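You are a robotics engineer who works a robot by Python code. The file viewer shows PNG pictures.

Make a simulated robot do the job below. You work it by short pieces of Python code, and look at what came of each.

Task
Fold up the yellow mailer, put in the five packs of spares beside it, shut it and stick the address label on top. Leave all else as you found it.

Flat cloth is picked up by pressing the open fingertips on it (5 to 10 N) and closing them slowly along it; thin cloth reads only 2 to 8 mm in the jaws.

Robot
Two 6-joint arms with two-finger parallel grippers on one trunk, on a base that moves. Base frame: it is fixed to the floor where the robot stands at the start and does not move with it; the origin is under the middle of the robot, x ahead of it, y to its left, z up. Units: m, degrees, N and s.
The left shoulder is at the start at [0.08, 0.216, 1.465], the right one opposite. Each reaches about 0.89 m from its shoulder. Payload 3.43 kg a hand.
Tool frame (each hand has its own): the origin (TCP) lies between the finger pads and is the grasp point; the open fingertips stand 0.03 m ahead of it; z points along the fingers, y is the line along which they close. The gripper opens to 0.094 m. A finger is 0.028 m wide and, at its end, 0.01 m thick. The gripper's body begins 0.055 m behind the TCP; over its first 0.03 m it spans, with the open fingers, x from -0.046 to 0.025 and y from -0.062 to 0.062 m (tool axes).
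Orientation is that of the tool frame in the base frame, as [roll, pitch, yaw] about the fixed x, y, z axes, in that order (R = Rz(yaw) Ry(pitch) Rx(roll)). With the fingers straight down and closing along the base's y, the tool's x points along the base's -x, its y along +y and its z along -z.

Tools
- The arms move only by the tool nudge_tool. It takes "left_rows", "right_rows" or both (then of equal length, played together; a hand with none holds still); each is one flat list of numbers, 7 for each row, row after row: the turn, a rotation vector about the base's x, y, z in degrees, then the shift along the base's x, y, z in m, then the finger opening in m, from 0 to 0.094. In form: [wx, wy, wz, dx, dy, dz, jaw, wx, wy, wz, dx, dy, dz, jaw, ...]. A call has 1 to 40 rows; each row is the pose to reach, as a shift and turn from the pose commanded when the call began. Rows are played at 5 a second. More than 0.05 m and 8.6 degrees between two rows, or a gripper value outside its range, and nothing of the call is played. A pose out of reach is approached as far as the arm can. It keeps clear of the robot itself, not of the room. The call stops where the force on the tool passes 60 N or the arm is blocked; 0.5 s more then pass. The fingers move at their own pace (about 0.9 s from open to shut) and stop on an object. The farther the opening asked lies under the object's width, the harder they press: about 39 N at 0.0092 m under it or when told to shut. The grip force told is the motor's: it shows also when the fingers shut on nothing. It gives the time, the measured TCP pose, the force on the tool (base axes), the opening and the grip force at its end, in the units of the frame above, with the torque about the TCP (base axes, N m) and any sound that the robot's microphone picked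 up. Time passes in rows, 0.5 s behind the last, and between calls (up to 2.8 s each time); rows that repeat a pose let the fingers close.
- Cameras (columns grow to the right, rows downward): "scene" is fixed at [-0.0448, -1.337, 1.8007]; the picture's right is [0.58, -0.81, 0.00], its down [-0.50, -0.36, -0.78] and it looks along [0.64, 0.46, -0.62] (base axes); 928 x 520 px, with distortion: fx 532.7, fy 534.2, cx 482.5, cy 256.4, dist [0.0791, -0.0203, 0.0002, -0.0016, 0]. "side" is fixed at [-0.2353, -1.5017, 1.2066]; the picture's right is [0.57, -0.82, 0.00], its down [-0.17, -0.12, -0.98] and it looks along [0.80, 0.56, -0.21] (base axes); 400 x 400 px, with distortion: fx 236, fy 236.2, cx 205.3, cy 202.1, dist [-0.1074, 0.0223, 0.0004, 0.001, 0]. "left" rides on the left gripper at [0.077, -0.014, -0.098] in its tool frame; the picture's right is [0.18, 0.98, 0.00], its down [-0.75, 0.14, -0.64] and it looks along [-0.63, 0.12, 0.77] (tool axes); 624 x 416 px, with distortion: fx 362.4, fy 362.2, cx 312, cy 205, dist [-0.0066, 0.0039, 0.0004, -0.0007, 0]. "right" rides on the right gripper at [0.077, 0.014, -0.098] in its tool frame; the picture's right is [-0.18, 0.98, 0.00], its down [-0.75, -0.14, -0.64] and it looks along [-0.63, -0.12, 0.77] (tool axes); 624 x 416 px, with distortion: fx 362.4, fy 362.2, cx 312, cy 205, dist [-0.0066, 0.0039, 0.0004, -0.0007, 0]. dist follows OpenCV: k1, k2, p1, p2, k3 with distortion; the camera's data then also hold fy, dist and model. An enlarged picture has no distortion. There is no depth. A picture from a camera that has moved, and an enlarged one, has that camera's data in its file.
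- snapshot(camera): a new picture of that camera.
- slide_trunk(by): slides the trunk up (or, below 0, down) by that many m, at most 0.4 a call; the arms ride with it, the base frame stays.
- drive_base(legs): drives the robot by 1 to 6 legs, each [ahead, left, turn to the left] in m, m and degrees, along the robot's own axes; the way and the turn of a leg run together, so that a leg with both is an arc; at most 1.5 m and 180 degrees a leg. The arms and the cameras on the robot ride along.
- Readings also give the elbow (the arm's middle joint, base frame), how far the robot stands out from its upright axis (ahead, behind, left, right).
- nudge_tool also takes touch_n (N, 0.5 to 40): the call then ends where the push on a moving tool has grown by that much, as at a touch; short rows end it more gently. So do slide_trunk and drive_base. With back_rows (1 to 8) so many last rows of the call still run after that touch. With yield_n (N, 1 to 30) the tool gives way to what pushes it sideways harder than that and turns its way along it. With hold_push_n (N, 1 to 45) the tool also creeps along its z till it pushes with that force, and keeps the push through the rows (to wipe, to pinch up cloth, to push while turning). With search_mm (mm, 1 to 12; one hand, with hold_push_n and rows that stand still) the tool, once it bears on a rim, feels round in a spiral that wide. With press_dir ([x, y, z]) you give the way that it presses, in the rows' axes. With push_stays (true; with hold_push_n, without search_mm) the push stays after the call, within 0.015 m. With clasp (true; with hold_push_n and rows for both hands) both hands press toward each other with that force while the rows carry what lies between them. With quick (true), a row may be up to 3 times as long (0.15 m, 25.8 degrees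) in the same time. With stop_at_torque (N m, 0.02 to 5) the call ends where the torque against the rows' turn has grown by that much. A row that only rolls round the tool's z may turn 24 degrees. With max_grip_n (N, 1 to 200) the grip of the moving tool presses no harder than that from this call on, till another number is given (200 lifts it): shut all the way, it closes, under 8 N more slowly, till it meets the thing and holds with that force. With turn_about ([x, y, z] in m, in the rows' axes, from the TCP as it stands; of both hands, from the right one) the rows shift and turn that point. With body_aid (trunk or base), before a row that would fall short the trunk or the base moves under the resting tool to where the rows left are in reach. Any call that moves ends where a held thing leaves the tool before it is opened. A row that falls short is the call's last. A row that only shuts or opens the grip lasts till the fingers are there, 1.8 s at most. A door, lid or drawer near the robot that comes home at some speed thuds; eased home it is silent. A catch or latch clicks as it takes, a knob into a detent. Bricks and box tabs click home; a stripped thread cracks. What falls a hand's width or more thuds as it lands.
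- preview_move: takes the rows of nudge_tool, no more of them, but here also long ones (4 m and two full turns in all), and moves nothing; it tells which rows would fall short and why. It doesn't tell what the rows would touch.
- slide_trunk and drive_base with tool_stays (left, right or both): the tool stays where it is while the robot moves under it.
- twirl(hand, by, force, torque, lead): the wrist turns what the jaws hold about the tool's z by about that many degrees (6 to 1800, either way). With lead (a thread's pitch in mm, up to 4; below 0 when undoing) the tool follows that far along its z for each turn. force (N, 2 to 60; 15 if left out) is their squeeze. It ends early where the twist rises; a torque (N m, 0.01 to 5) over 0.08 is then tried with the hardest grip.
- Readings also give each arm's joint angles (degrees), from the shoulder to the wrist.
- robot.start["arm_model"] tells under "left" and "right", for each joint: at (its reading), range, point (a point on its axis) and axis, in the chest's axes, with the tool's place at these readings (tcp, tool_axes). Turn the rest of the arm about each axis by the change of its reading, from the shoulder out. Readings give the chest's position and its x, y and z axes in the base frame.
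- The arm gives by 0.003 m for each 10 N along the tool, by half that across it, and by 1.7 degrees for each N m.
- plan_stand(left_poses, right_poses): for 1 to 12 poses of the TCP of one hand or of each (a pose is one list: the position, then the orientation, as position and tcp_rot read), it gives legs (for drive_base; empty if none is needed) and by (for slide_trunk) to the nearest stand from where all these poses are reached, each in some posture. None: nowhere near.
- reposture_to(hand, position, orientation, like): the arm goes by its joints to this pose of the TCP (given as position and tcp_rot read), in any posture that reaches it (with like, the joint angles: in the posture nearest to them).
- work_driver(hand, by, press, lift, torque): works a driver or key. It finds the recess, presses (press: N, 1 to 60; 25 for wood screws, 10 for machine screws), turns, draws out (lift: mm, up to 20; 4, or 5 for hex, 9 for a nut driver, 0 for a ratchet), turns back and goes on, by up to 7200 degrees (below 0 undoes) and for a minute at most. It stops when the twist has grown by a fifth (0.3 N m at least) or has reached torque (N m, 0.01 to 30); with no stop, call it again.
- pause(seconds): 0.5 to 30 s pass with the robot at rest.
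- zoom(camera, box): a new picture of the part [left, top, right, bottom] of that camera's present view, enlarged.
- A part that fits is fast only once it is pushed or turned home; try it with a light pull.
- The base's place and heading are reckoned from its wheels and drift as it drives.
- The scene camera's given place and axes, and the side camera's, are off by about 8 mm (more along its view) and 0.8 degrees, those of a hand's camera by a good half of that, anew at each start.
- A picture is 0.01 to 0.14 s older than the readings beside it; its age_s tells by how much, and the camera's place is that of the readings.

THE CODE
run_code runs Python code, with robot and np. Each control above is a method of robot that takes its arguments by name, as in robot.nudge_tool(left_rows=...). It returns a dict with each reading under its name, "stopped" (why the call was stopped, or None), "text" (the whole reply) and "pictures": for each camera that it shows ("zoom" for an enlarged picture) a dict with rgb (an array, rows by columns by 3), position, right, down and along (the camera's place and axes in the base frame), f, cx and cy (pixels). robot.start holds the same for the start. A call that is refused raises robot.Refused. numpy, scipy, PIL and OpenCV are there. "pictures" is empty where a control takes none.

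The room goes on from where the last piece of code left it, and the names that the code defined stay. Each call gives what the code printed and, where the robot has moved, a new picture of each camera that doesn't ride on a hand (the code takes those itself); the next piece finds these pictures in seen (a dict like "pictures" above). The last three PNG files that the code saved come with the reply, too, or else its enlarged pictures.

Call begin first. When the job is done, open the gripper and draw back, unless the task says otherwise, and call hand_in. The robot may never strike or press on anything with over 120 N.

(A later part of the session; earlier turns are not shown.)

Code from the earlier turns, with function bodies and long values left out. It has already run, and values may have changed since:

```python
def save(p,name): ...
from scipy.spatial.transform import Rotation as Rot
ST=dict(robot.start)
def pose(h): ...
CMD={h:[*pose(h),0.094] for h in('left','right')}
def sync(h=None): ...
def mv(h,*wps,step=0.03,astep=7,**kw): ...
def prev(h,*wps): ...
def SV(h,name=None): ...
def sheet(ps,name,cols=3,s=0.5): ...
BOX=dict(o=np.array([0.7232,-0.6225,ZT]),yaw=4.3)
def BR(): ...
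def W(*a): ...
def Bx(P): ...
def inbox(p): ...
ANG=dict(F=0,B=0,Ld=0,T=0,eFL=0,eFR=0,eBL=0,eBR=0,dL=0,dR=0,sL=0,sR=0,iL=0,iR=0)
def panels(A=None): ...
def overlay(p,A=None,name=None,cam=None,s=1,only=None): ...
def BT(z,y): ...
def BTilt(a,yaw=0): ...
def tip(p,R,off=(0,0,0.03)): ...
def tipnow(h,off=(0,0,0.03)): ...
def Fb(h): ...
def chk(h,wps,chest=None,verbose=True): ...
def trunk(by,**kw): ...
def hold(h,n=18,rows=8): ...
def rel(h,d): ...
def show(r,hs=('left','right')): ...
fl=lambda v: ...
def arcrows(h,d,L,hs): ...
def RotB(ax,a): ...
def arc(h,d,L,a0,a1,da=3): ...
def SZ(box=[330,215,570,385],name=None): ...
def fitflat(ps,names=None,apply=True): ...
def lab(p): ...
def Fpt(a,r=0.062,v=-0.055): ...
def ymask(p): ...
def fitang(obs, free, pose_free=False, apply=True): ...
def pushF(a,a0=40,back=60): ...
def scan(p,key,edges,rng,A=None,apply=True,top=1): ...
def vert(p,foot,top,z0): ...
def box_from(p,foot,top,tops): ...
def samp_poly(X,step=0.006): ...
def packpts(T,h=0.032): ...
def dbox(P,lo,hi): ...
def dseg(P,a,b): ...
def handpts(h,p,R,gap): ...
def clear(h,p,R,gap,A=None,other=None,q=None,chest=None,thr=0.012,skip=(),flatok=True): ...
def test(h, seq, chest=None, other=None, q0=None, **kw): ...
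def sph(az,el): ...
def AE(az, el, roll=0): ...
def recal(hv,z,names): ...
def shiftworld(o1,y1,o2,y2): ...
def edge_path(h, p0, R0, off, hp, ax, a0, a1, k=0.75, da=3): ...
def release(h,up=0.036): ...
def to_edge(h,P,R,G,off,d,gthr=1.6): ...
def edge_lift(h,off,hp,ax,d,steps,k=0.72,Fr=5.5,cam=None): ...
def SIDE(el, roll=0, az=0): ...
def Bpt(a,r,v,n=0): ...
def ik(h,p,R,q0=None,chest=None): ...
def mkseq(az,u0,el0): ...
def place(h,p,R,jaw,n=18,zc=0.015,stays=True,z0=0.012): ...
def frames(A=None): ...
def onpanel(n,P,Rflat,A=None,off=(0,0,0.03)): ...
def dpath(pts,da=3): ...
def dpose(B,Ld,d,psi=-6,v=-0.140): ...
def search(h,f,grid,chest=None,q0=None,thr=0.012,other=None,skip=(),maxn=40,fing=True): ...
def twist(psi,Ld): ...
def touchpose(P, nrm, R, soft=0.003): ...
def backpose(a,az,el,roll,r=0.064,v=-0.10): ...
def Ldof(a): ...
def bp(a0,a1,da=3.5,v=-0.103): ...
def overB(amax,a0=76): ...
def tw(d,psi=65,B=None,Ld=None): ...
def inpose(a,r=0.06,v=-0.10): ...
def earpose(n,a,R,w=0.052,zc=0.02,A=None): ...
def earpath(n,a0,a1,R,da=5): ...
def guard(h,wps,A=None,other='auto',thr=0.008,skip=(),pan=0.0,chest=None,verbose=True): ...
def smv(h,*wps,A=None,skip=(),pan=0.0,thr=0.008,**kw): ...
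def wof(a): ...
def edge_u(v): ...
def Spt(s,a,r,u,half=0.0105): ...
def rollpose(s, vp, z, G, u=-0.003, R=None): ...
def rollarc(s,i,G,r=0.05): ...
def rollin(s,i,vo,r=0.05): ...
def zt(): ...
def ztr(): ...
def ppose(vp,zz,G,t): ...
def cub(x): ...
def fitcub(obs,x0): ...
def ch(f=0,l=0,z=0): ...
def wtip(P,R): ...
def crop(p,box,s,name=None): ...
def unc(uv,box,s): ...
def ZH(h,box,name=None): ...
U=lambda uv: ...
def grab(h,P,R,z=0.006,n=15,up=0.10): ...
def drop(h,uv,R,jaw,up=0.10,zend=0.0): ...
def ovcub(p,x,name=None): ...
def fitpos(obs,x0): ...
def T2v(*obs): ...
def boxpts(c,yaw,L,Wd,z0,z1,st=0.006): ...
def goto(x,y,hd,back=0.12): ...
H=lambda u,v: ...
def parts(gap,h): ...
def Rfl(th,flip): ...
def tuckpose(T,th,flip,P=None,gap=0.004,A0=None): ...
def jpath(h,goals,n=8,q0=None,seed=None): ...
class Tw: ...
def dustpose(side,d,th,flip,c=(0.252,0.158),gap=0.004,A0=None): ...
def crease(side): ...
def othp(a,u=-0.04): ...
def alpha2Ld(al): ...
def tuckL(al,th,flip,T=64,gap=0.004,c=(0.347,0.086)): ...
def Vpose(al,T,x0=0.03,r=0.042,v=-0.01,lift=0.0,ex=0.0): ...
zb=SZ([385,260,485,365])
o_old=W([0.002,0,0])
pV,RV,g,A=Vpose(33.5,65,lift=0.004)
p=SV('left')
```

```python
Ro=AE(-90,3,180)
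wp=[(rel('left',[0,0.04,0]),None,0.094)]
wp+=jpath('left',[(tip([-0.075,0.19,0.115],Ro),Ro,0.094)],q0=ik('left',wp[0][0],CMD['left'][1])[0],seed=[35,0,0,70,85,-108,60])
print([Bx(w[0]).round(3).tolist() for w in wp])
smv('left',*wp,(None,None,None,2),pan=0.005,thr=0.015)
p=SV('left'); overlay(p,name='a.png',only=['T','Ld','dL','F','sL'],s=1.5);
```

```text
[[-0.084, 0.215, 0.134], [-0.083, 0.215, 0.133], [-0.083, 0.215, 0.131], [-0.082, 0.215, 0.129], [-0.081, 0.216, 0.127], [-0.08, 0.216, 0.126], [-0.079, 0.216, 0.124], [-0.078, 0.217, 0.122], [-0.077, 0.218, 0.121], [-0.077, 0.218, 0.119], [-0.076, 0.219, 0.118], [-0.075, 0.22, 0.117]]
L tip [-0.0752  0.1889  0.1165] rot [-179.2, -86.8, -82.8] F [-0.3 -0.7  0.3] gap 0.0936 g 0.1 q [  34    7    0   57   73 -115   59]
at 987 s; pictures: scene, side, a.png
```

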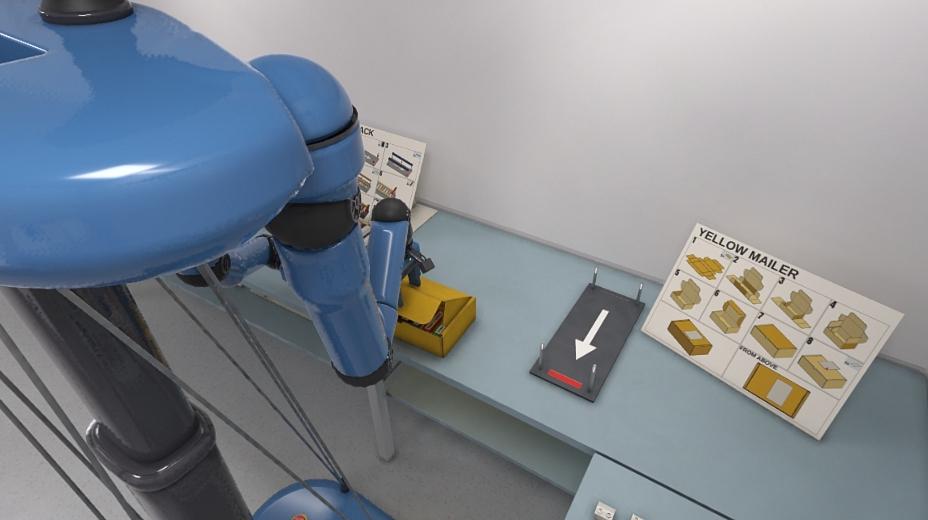

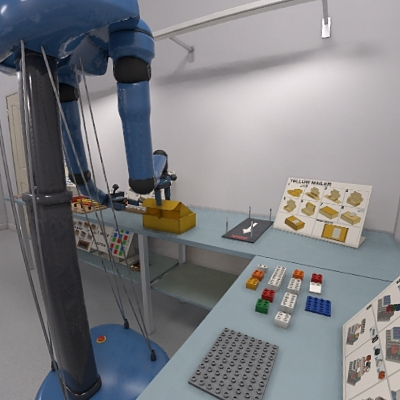

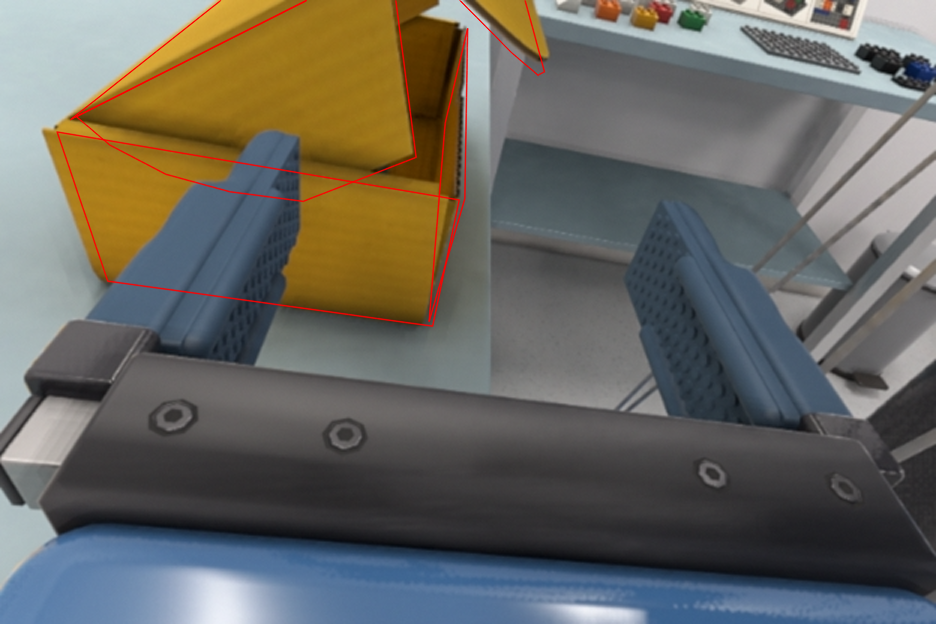

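```python
Ro=AE(-85,-4,180)
smv('left',(tip([-0.062,0.19,0.128],Ro),Ro,0.094),(None,None,None,1),quiet=True)
def Vpose(al,T,x0=0.0285,r=0.0405,v=-0.01,lift=0.0,ex=0.0,zo=0.0027):
    A=dict(Ld=alpha2Ld(al),T=T); F=frames(A)
    U=(F['Ld']@np.r_[0.301-x0,v,-zo,1])[:3]; L=(F['T']@np.r_[0.301+r,v,-zo,1])[:3]
    g=np.linalg.norm(U-L); n=(U-L)/g; f=np.array([n[2],0,-n[0]])
    x=np.array([0,-1.0,0]); R=BR()*Rot.from_matrix(np.c_[x,np.cross(f,x),f])
    return tip((U+L)/2-f*lift,R),R,g+ex,A
for T in(65,76,86,95,104): p_,R_,g,A=Vpose(33.5,T); print(T,Bx(p_+R_.apply([0,0,.03])).round(4),round(g,4))
ims=[]
def vstep(al,T,**k):
    p_,R_,g,A=Vpose(al,T,**k); j=g if abs(g-CMD['right'][2])>=0.003 else None
    r=mv('right',(p_,R_,j,4),(None,None,None,1)); p=SV('left'); ims.append(overlay(p,A,only=['T','Ld','F'])[0:230,60:420]); return p
ims.append(overlay(SV('left'),only=['T','Ld','F'])[0:230,60:420])
vstep(33.5,77); vstep(33.5,87)
sheet(ims,'a.png',2,1.7)
```

```text
65 [-0.0509 -0.01    0.1448] 0.063
76 [-0.0489 -0.01    0.1414] 0.06
86 [-0.0465 -0.01    0.1388] 0.0568
95 [-0.0441 -0.01    0.1368] 0.0535
104 [-0.0413 -0.01    0.1352] 0.05
R tip [-0.0496 -0.0109  0.1409] rot [-168.1, -0.2, -82.0] F [-0.3 -1.1  0.6] gap 0.0627 g 0.8 q [ -33    2    0  108   -6 -100  -63]
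R tip [-0.0485 -0.0101  0.1385] rot [-161.9, 0.2, -82.1] F [-1.4 -0.3  0.3] gap 0.0569 g 0.8 q [-35  -1   0 110  -9 -93 -62]
at 990 s; pictures: scene, side, a.png
```

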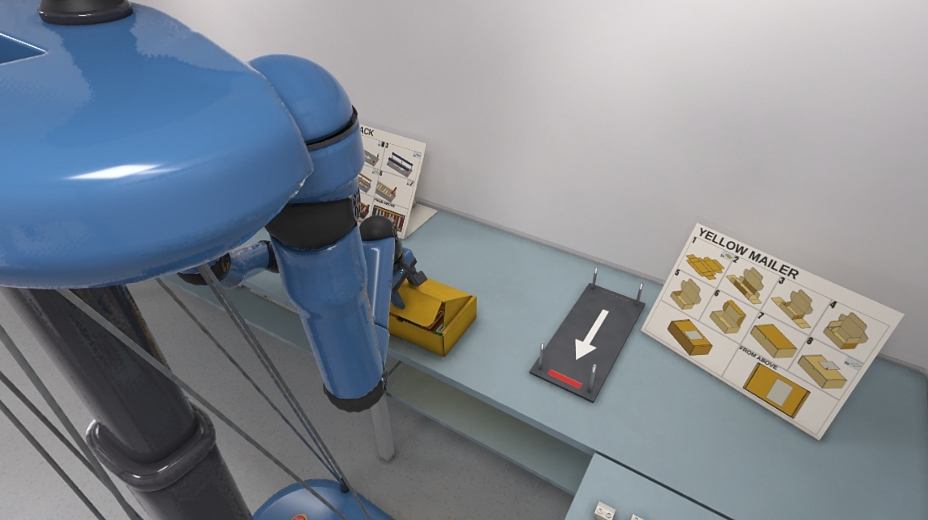

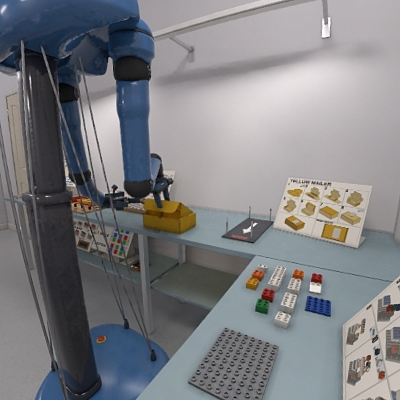

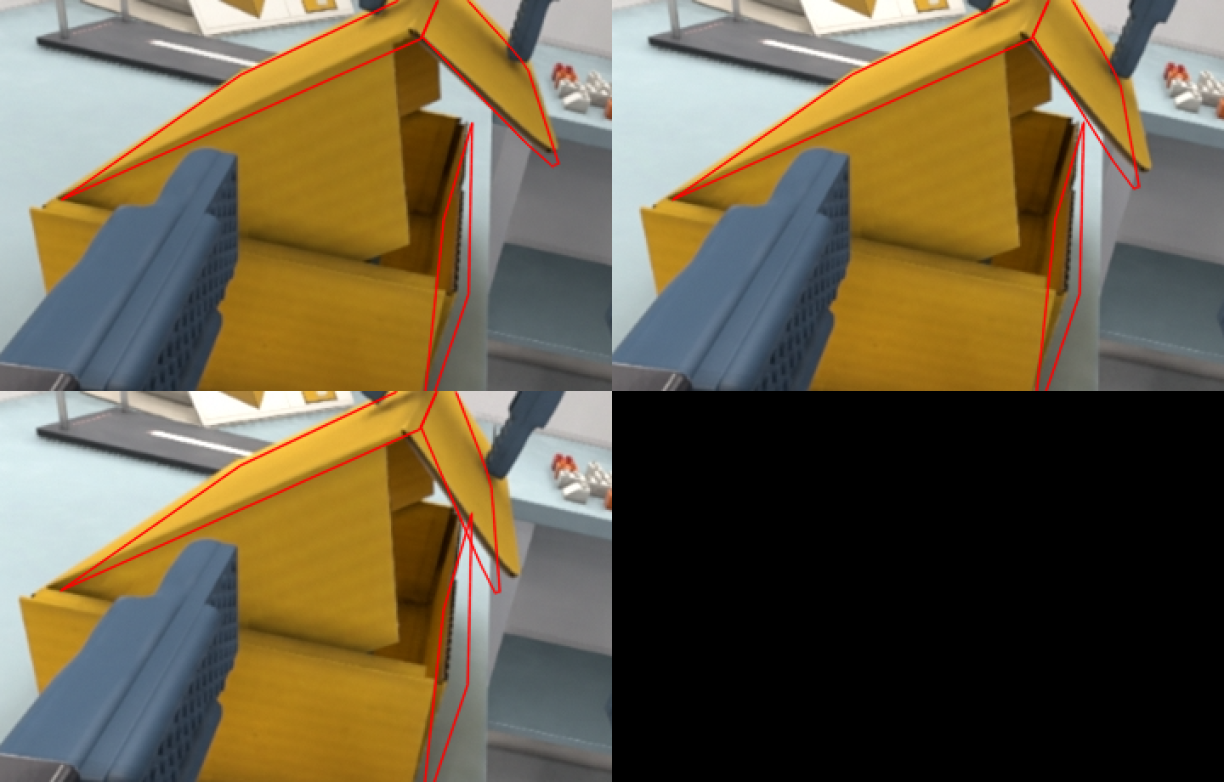

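```python
BOX['o']=W([0.005,0,0]); ANG.update(T=74.0,Ld=alpha2Ld(33.3))
zb=SZ([385,260,485,365]); overlay(zb,name='b.png')
def blk(b,ro,v=0.0,z=0.04,u=0.0,gap=0.03,lam=0):
    R=RotB([0,1,0],lam)*RotB([1,0,0],-b)*BTilt(0,ro)
    # shift along u until the nearest finger part is at the wall's outer face
    Rb_=BR().inv()*R; pts=[]
    for k,(lo,hi) in parts(gap,'left').items():
        if k[0] in'fF':
            g_=np.stack(np.meshgrid(*[np.linspace(a,c,5) for a,c in zip(lo,hi)]),-1).reshape(-1,3); pts.append(Rb_.apply(g_-[0,0,0.03]))
    pts=np.vstack(pts); pts=pts[pts[:,2]+z<0.078]
    return tip([0.0805-pts[:,0].min()+u,v,z],R),R,gap,{}
oth=('right',*pose('right'),0.057)
for b_,ro,gap,v in((20,180,0.05,0.0),(30,180,0.05,0.0),(25,-90,0.035,0.0),(35,-90,0.045,0.0),(45,-90,0.06,0.0)):
    print(b_,ro); test('left',[blk(b_,ro,v,0.04,gap=gap)],other=oth,thr=0.04,q0=[-15,40,0,50,20,-85,-60 if ro==-90 else 150])
```

```text
20 180
[ 0.096 -0.     0.04 ] q [-11  51   2  32 -55 172] FAIL 0.037 ['B/fing 2', 'B/car 20', 'Ld/fing 2', 'Ld/body 12', 'eBL/body 39', 'dL/body 26', 'sL/body 40', 'iL/body 35']
30 180
[ 0.096 -0.     0.04 ] q [-10  50   2  39 -56 170] FAIL 0.026 ['B/fing 2', 'B/body 5', 'Ld/fing 2', 'Ld/body -0', 'eBL/body 23', 'dL/body 11', 'sL/body 24', 'iL/body 19']
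25 -90
[0.117 0.    0.04 ] q [-12  33  42  26 -70 -82]  ['B/fing 2', 'B/car 28', 'Ld/fing 2', 'Ld/body 11', 'eBL/cam 34', 'dL/cam 31', 'sL/cam 30', 'iL/cam 33']
35 -90
[0.122 0.    0.04 ] q [ -8  35  35  38 -66 -92]  ['B/fing 2', 'B/body 18', 'Ld/fing 2', 'Ld/body 5', 'eBL/cam 20', 'dL/cam 22', 'sL/cam 17', 'iL/cam 22']
45 -90
[0.13 0.   0.04] q [  -4   43   12   53  -60 -110] FAIL 0.004 ['B/fing 2', 'B/body 5', 'Ld/fing 2', 'Ld/body 0', 'eBL/cam 16', 'dL/body2 18', 'sL/cam 16', 'iL/cam 21']
at 990 s; pictures: b.png
```

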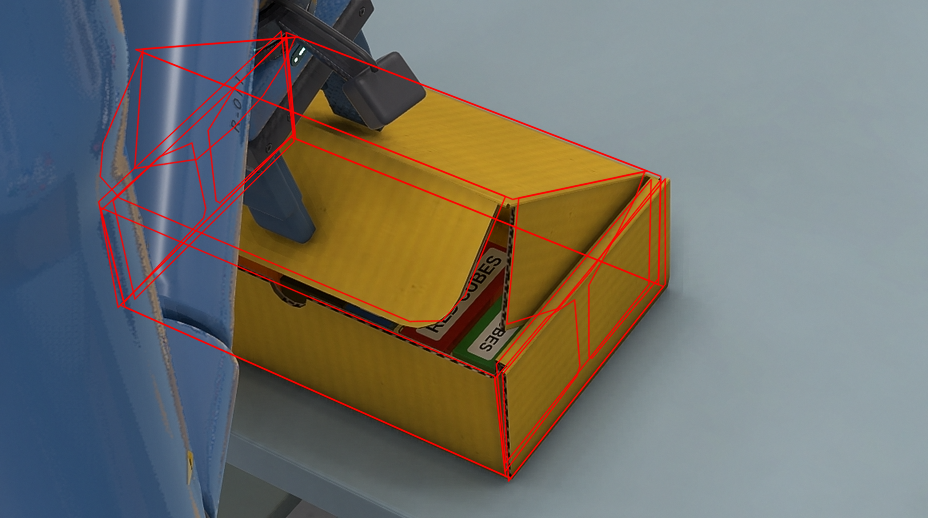

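```python
ANG.update(Ld=alpha2Ld(31.5))
pB,RB,gB,_=blk(22,-90,-0.012,0.038,gap=0.045)
hi=pB+BR().apply([0.012,0,0.03])
wp=jpath('left',[(pB+BR().apply([-0.02,0.22,0.09]),RB,gB)],seed=[15,30,0,60,20,-90,-100])+[(pB+BR().apply([0.015,0.17,0.05]),RB,gB),(hi,RB,gB),(pB+BR().apply([0.010,0,0]),RB,gB)]
print([Bx(w[0]+w[1].apply([0,0,.03])).round(3).tolist() for w in wp])
guard('left',wp,thr=0.025)
smv('left',*wp,(None,None,None,2),pan=0.005,thr=0.012)
r=mv('left',(pB+BR().apply([-0.008,0,0]),RB,gB),step=0.0012,touch_n=1.5)
print('model',Bx(pB+RB.apply([0,0,.03]))); show(ST,('right',))
zb=SZ([385,240,500,365]); overlay(zb,name='b.png',only=['T','Ld','F','sR']);
```

```text
[[-0.062, 0.184, 0.123], [-0.056, 0.181, 0.117], [-0.048, 0.18, 0.112], [-0.04, 0.18, 0.107], [-0.032, 0.181, 0.103], [-0.022, 0.182, 0.099], [-0.012, 0.184, 0.097], [-0.0, 0.187, 0.096], [0.012, 0.19, 0.095], [0.025, 0.193, 0.097], [0.039, 0.196, 0.1], [0.054, 0.2, 0.104], [0.07, 0.203, 0.11], [0.086, 0.206, 0.118], [0.102, 0.208, 0.128], [0.137, 0.158, 0.088], [0.134, -0.012, 0.068], [0.132, -0.012, 0.038]]
near left {'B/fing': 12, 'Ld/fing': 12, 'Ld/body': 21} OK
L tip [ 0.1333 -0.013   0.0396] rot [179.8, 22.0, 97.9] F [ 0.4  0.  -0.2] gap 0.0449 g 0.1 q [-14  40   0  30  23 -64 -81]
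L tip [ 0.1183 -0.0137  0.0398] rot [179.9, 22.0, 97.9] F [ 1.   0.3 -0.9] gap 0.0449 g 0.1 q [-14  35   0  39  22 -68 -78]
  > stopped in row 13 (left hand): touch
model [ 0.122 -0.012  0.038]
R tip [-0.0532 -0.0101  0.1384] rot [-161.9, 0.2, -82.1] F [-0.3 -0.1  0.7] gap 0.057 g 0.1 q [-35  -1   0 110  -9 -93 -62]
  > stopped in row 13 (left hand): touch
at 1002 s; pictures: scene, side, b.png
```

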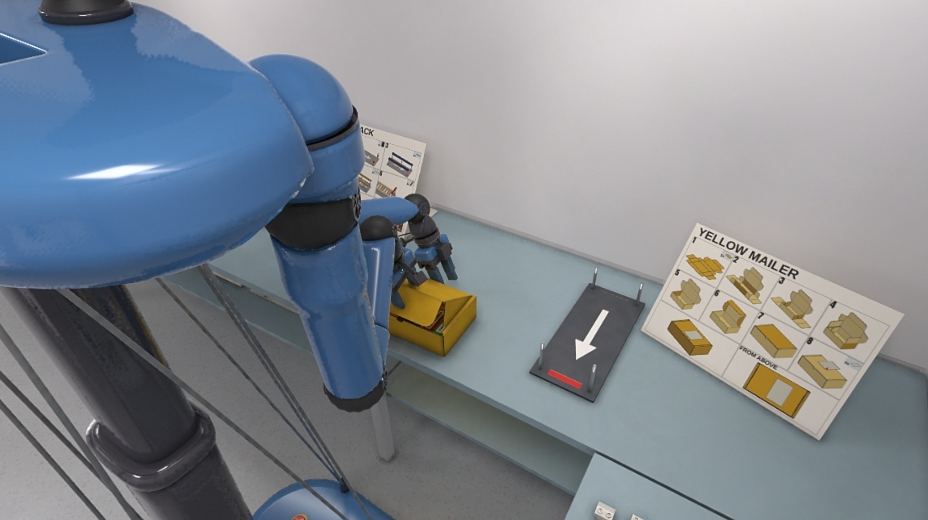

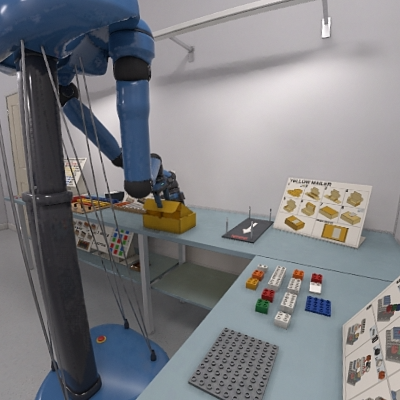

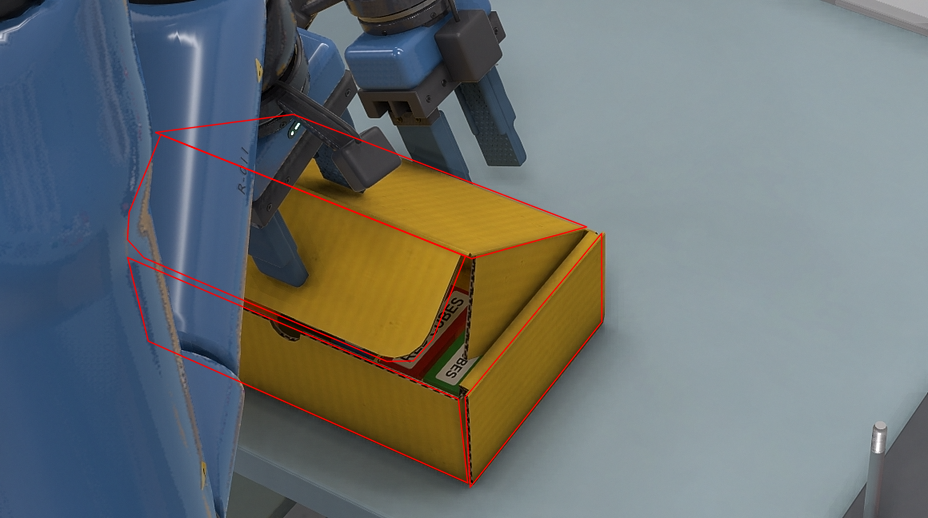

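```python
ims=[]
def vstep(al,T,**k):
    p_,R_,g,A=Vpose(al,T,**k); j=g if abs(g-CMD['right'][2])>=0.003 else None
    r=mv('right',(p_,R_,j,4),(None,None,None,1)); print('   left F',Fb('left').round(1)); z=SZ([385,270,475,345]); ims.append(overlay(z,A,only=['T','Ld','F'])); return z
vstep(32.5,86); vstep(33,96); zb=vstep(33,105)
sheet(ims,'a.png',2,0.7); save(zb,'b.png')
```

```text
R tip [-0.0483 -0.0111  0.1371] rot [-162.0, 0.2, -82.2] F [-3.1  0.5  0.8] gap 0.0575 g 1.2 q [-34  -1   0 110  -9 -93 -62]
   left F [ 0.5 -0.2 -0.1]
R tip [-0.0461 -0.01    0.1356] rot [-155.9, 0.0, -82.2] F [-2.9 -0.4  2. ] gap 0.0534 g 0.7 q [-36  -4   0 111 -12 -86 -60]
   left F [ 2.2 -0.2  0.2]
R tip [-0.0441 -0.0097  0.1354] rot [-149.7, 0.1, -82.2] F [-2.4 -1.1  1.6] gap 0.0498 g 1.1 q [-38  -7   0 112 -16 -80 -57]
   left F [ 2.5 -0.3  0.2]
at 1006 s; pictures: scene, side, a.png, b.png
```

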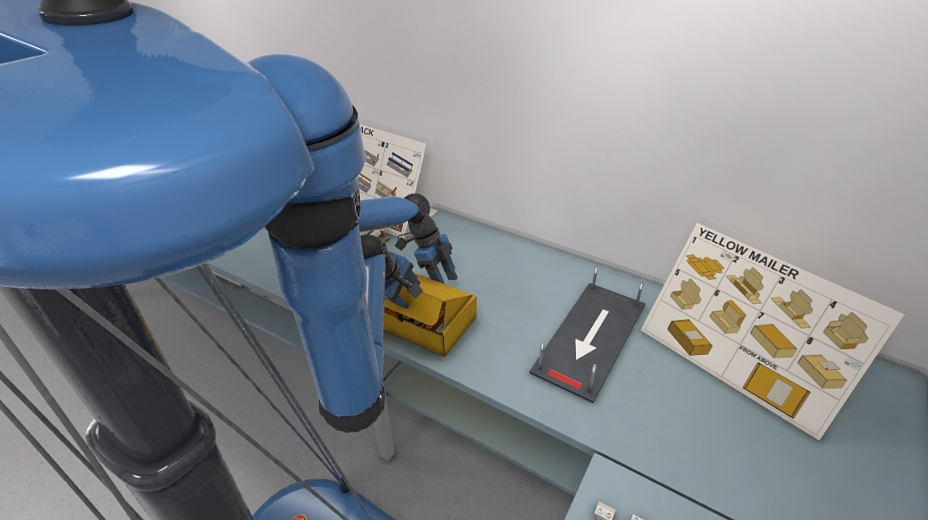

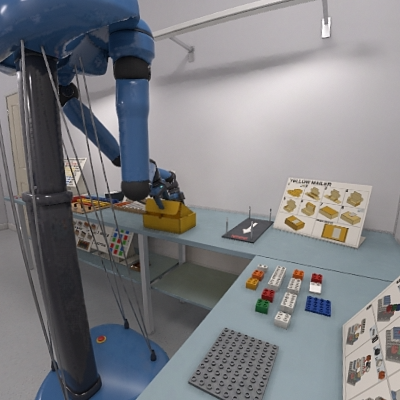

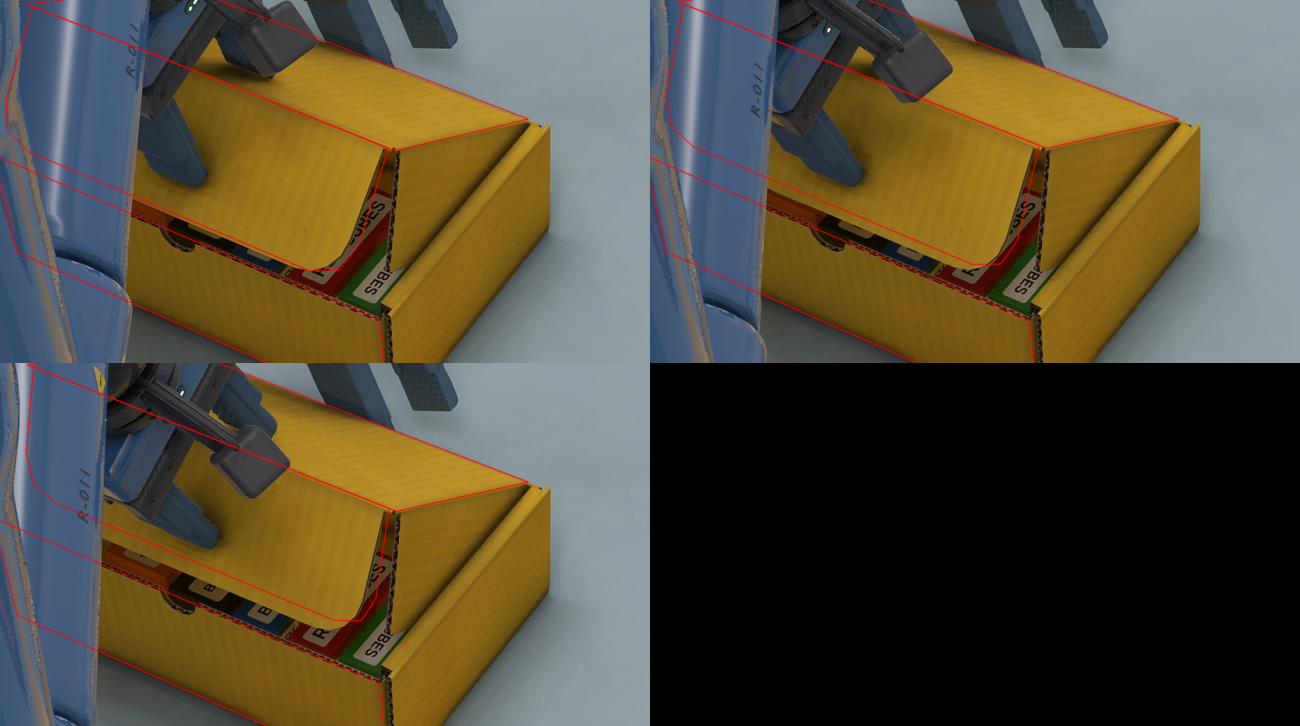

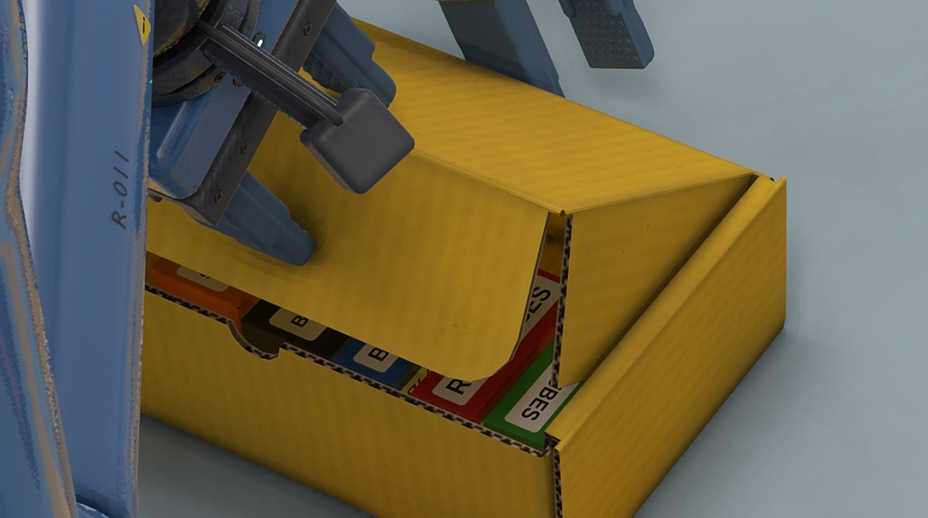

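```python
fitang([(zb,'T',(0,1),(535,270)),(zb,'T',(0,1),(519,340)),(zb,'T',(3,4),(300,307)),(zb,'T',(3,4),(420,361)),(zb,'Ld',1,(565,213)),(zb,'F',(1,2),(200,305)),(zb,'F',(1,2),(480,424))],['Ld','T','F'])
def tucktip(): return (frames()['T']@np.r_[0.371,0,0.0015,1])[:3]
print('alpha',180-ANG['B']-ANG['Ld'],'tuck tip',tucktip(),'wall top',panels()['F'][1])
ims=[]
zb=vstep(33,114); overlay(zb,dict(T=104),name='b.png',only=['T','Ld','F'])
pl=SV('left','a.png')
```

```text
{'Ld': 58.7, 'T': 93.7, 'F': 88.3} [] res [ 4.6  3.3  3.8  0.9  1.1 -3.9 -0.3  0.3]
alpha 33.30143796118726 tuck tip [-0.0805  0.      0.0984] wall top [-0.0782 -0.118   0.077 ]
R tip [-0.042  -0.0112  0.1336] rot [-143.9, 0.3, -82.2] F [-4.1  0.1  1.9] gap 0.046 g 1.0 q [-40  -9   0 112 -21 -72 -54]
   left F [3.3 1.2 0.6]
at 1007 s; pictures: scene, side, b.png, a.png
```

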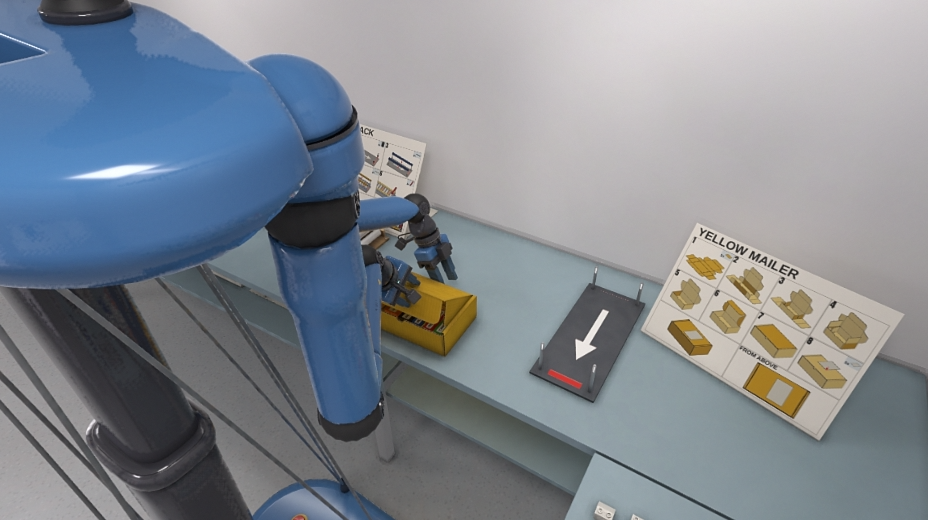

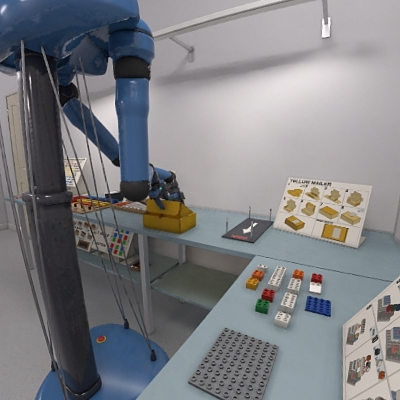

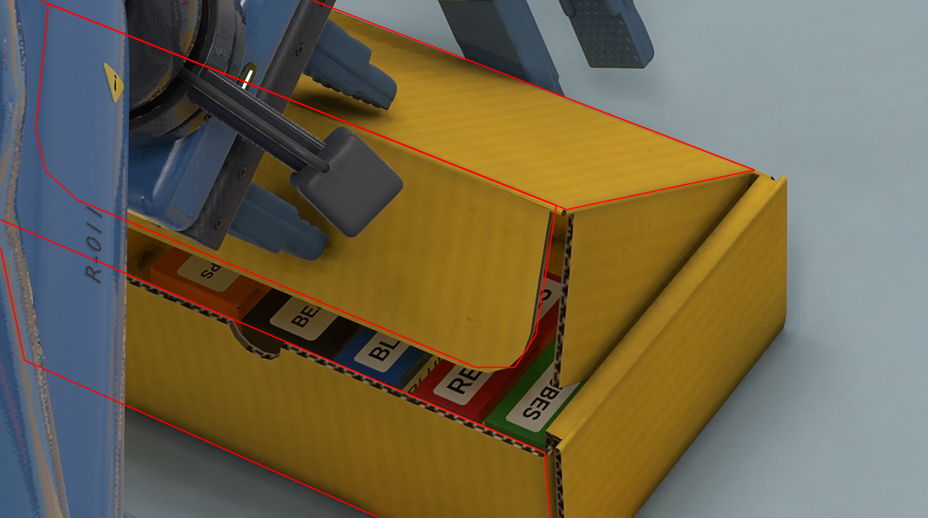

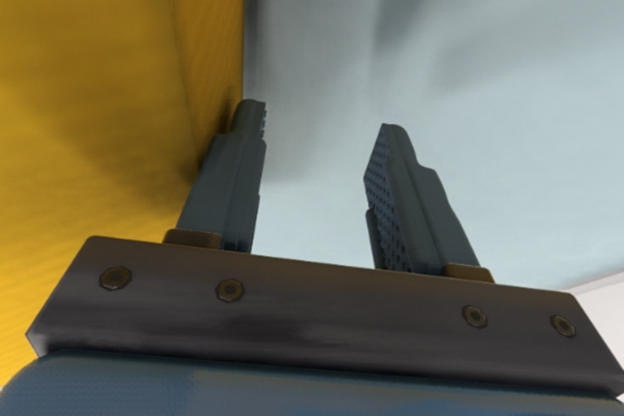

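```python
prev('right',Vpose(28,116)[:3],Vpose(22,116)[:3])
ims=[]
for al in(30,27,24):
    zb=vstep(al,116)
    if np.linalg.norm(Fb('right'))>9: break
sheet(ims,'a.png',2,0.7); save(zb,'b.png')
```

```text
every row is in reach
R tip [-0.0436 -0.0112  0.1271] rot [-139.4, 0.1, -82.0] F [-3.8 -1.3  0.6] gap 0.0459 g 0.8 q [-42 -12   0 110 -25 -67 -50]
   left F [3.2 1.  0.4]
R tip [-0.0443 -0.0101  0.1211] rot [-136.3, 0.0, -82.0] F [-2.7 -0.8  1.7] gap 0.0459 g 0.3 q [-43 -13   0 109 -29 -63 -46]
   left F [2.9 0.1 0.2]
R tip [-0.0471 -0.0097  0.1147] rot [-133.3, 0.1, -82.1] F [-3.1 -1.2  1.5] gap 0.0459 g 0.2 q [-45 -14   0 107 -33 -59 -41]
   left F [3.7 1.3 0.5]
at 1011 s; pictures: scene, side, a.png, b.png
```

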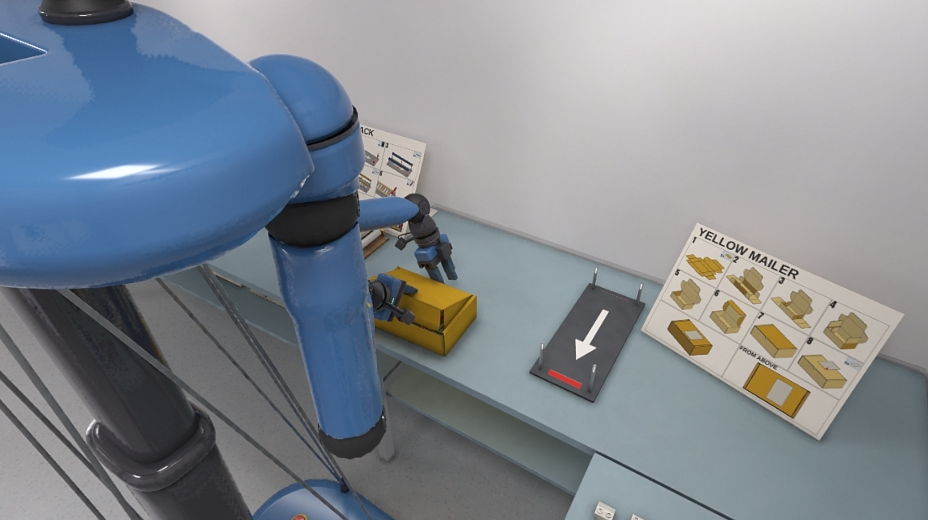

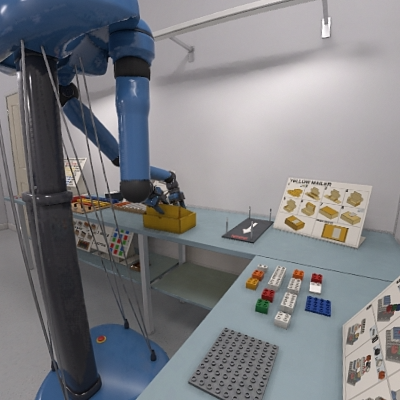

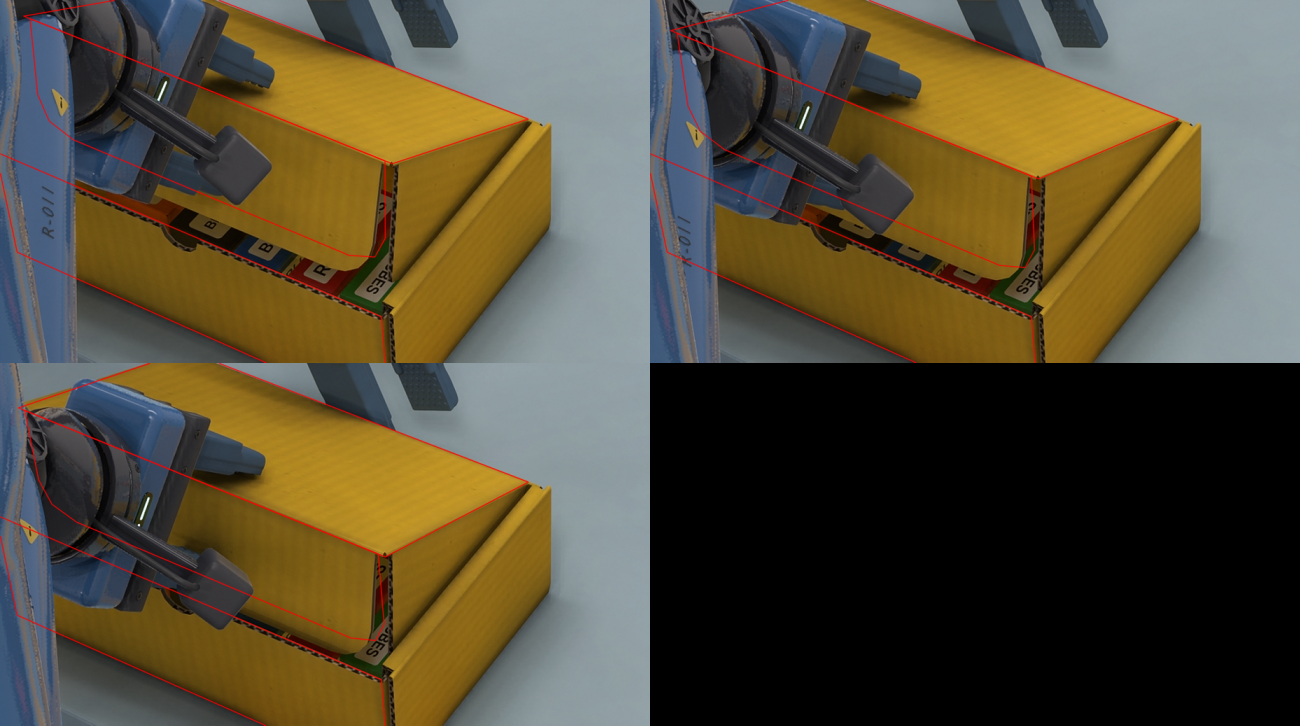

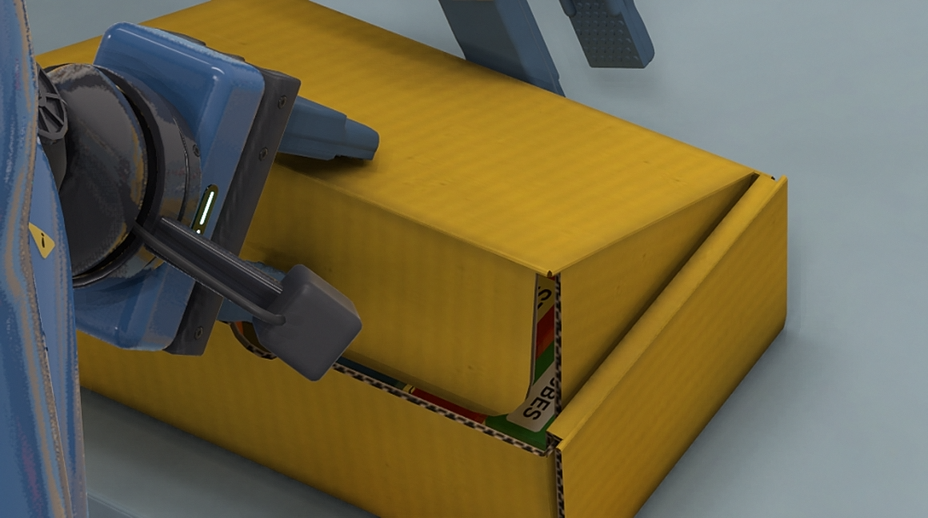

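```python
ims=[]
zb=vstep(21.5,116); save(zb,'b.png')
p=SV('right'); overlay(p,dict(Ld=alpha2Ld(21.5),T=104),name='a.png',only=['T','Ld','F'],s=1.5);
print(clear('right',*pose('right'),0.046,dict(Ld=alpha2Ld(21.5),T=104),thr=0.03))
```

```text
R tip [-0.049  -0.0106  0.1079] rot [-130.8, 0.3, -81.8] F [-2.5  1.4  0.5] gap 0.0459 g 0.2 q [-46 -15   0 106 -37 -55 -37]
   left F [ 2.1  0.  -0.2]
['F/fing 9', 'Ld/fing 4', 'T/fing -1']
at 1012 s; pictures: scene, side, b.png, a.png
```

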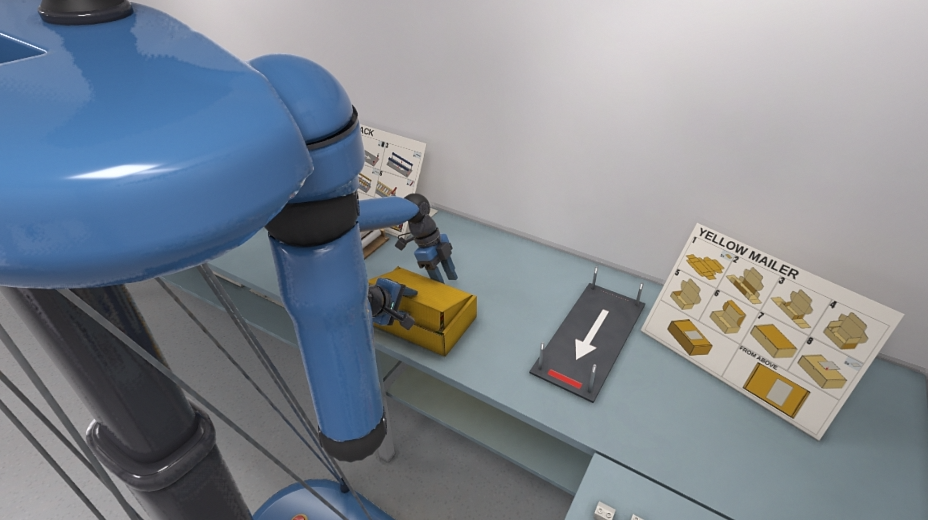

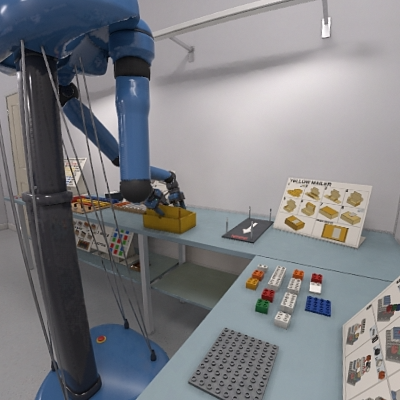

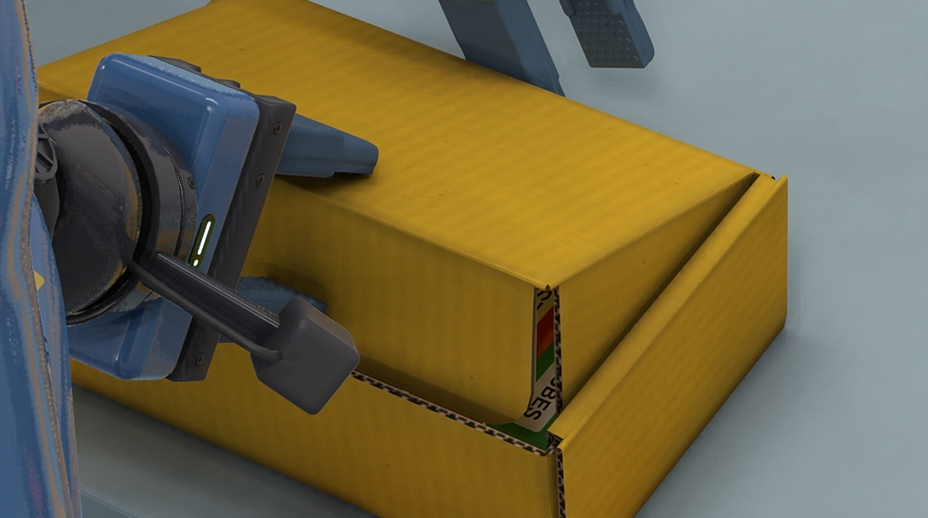

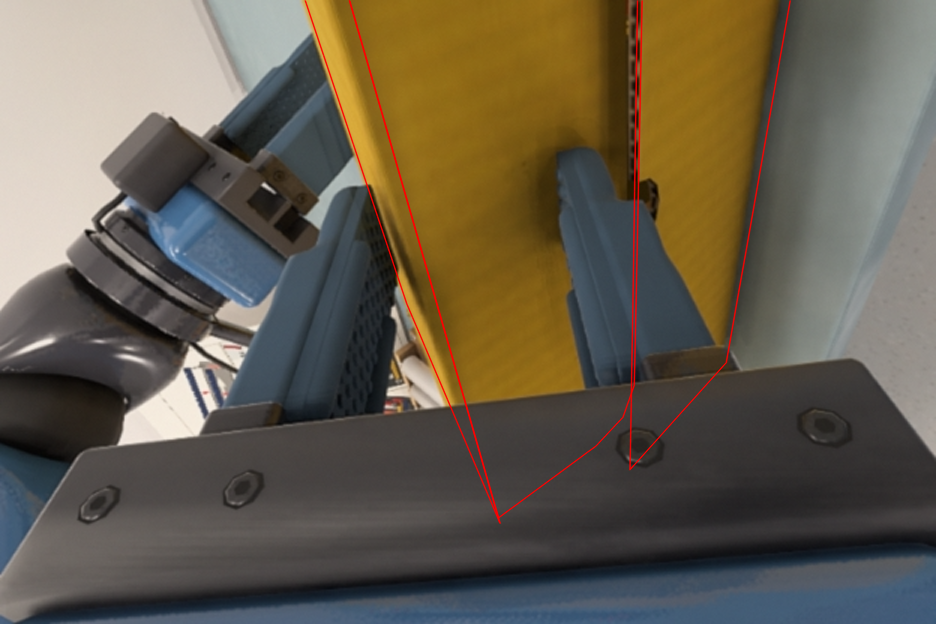

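```python
p_,R_=pose('right'); g0=CMD['right'][2]
nv=R_.apply([0,1,0]); nv*=np.sign(nv[2])
U0=Bx(p_+R_.apply([0,0,0.03])+nv*g0/2); print('U',U0)
def Upose(U,pitch,g):
    a=np.radians(pitch); f=np.array([np.cos(a),0,-np.sin(a)]); n=np.array([np.sin(a),0,np.cos(a)]); x=np.array([0,-1.0,0])
    R=BR()*Rot.from_matrix(np.c_[x,np.cross(f,x),f]); return tip(np.array(U)-n*g/2,R),R,g
U1=U0+[0,0,-0.003]
mv('right',Upose(U1,55,g0),Upose(U1+[0,0,-0.002],68,g0),(None,None,None,1),astep=4)
zb=SZ([385,270,475,345]); ims=[zb['rgb']]
mv('right',(*Upose(U1+[0,0,-0.006],70,0.066),3),(None,None,None,2))
zb=SZ([385,270,475,345]); ims.append(zb['rgb'])
for z in(0.104,0.094):
    mv('right',Upose([-0.04,-0.01,z],72,0.066),(None,None,None,1),step=0.003,touch_n=12); print('left',Fb('left').round(1))
    zb=SZ([385,270,475,345]); ims.append(zb['rgb'])
sheet(ims,'a.png',2,0.7)
```

```text
U [-0.0341 -0.0106  0.1252]
R tip [-0.0565 -0.0105  0.1117] rot [-158.5, 0.1, -81.9] F [-0.9  0.4  1. ] gap 0.0459 g 0.1 q [-36  -5   0 108 -11 -85 -60]
R tip [-0.066  -0.0114  0.1054] rot [-160.1, 0.0, -81.9] F [ 0.6 -0.7  1.6] gap 0.0662 g 0.5 q [-36  -5   0 108 -10 -86 -59]
R tip [-0.0718 -0.0102  0.095 ] rot [-162.1, 0.2, -82.1] F [ 0.3 -0.2  0.7] gap 0.0662 g 0.4 q [-36  -5   0 107  -9 -86 -59]
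left [-0.6  0.7 -0.3]
R tip [-0.0712 -0.0103  0.0843] rot [-162.2, 0.2, -82.1] F [-1.   0.3  1. ] gap 0.0661 g 0.6 q [-36  -5   0 105  -9 -84 -59]
left [-0.1  0.1  0.9]
at 1018 s; pictures: scene, side, a.png
```

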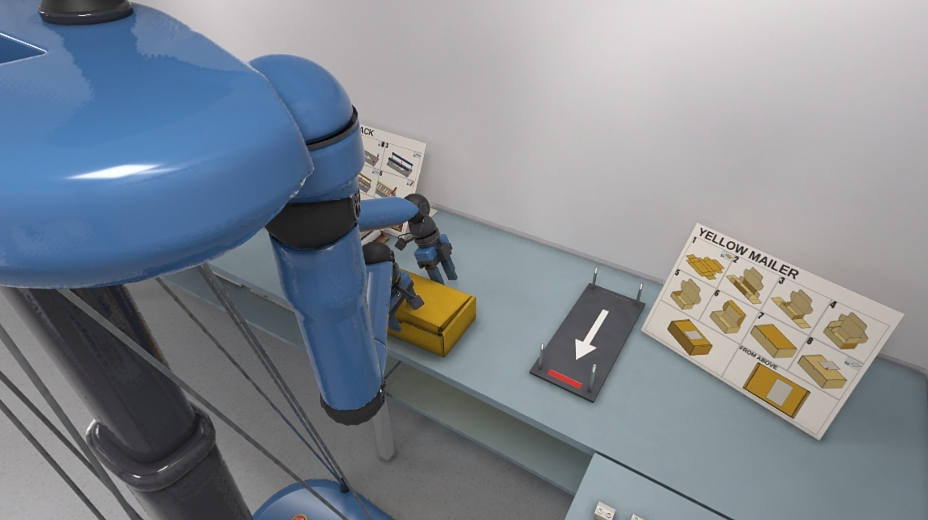

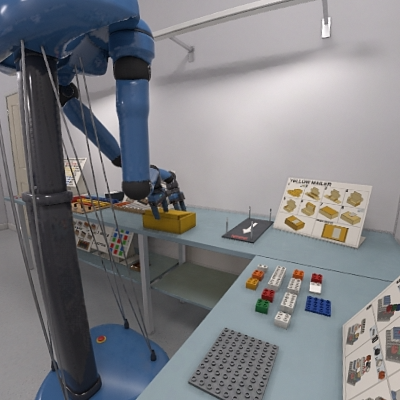

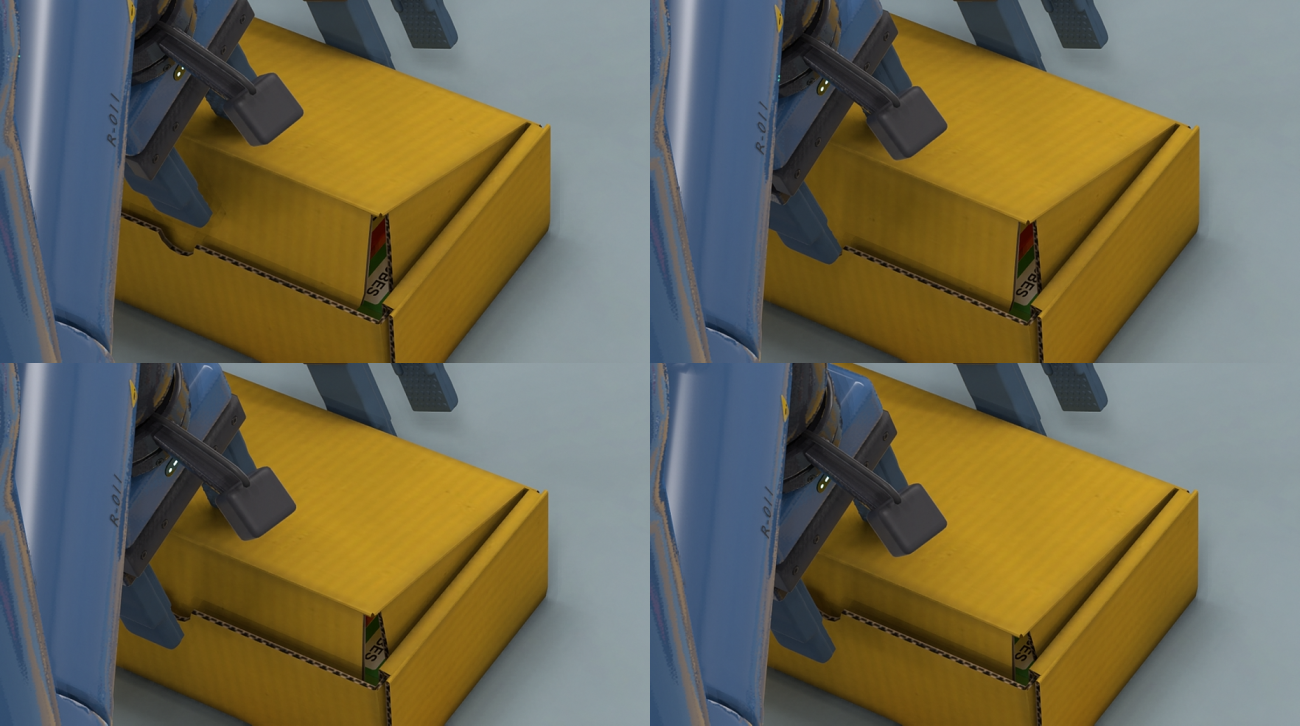

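```python
r=mv('right',Upose([-0.045,-0.01,0.070],72,0.066),(None,None,None,1),step=0.0015,touch_n=6)
print(r['text'][-600:])
p_,R_=pose('right'); nv=R_.apply([0,1,0]); nv*=np.sign(nv[2]); print('U',Bx(p_+R_.apply([0,0,0.03])+nv*0.033))
zb=SZ([385,270,485,365],'b.png')
```

```text
R tip [-0.0764 -0.0085  0.0639] rot [-161.6, 0.3, -82.1] F [-0.5 -0.   1.6] gap 0.0661 g 0.1 q [-37  -6   0 102 -10 -80 -57]
  > stopped in row 18 (right hand): touch
0.1
right_joint angles: [-37.0, -5.8, 0.0, 101.7, -9.7, -80.3, -57.2]
right_elbow: [0.2793, -0.8571, 1.0917]
right joints allow a turn about the tool's z of: [230.0, -110.0]
trunk travel left (down, up): [-0.787, 0.053]
robot x, y, heading: [0.1895, -0.6468, 3.3]
stands out: [0.651, 0.366, 0.349, 0.337]
chest position: [0.1883, -0.6483, 1.4558]
chest axes: [[0.9984, 0.0572, -0.0001], [-0.0572, 0.9984, 0.0001], [0.0001, -0.0001, 1.0]]
stopped in row 18 (right hand): the force on the tool changed by as much as was asked; the commanded pose now lies on the row's line, as far along as the tool got
U [-0.0451 -0.0085  0.0744]
at 1022 s; pictures: scene, side, b.png
```

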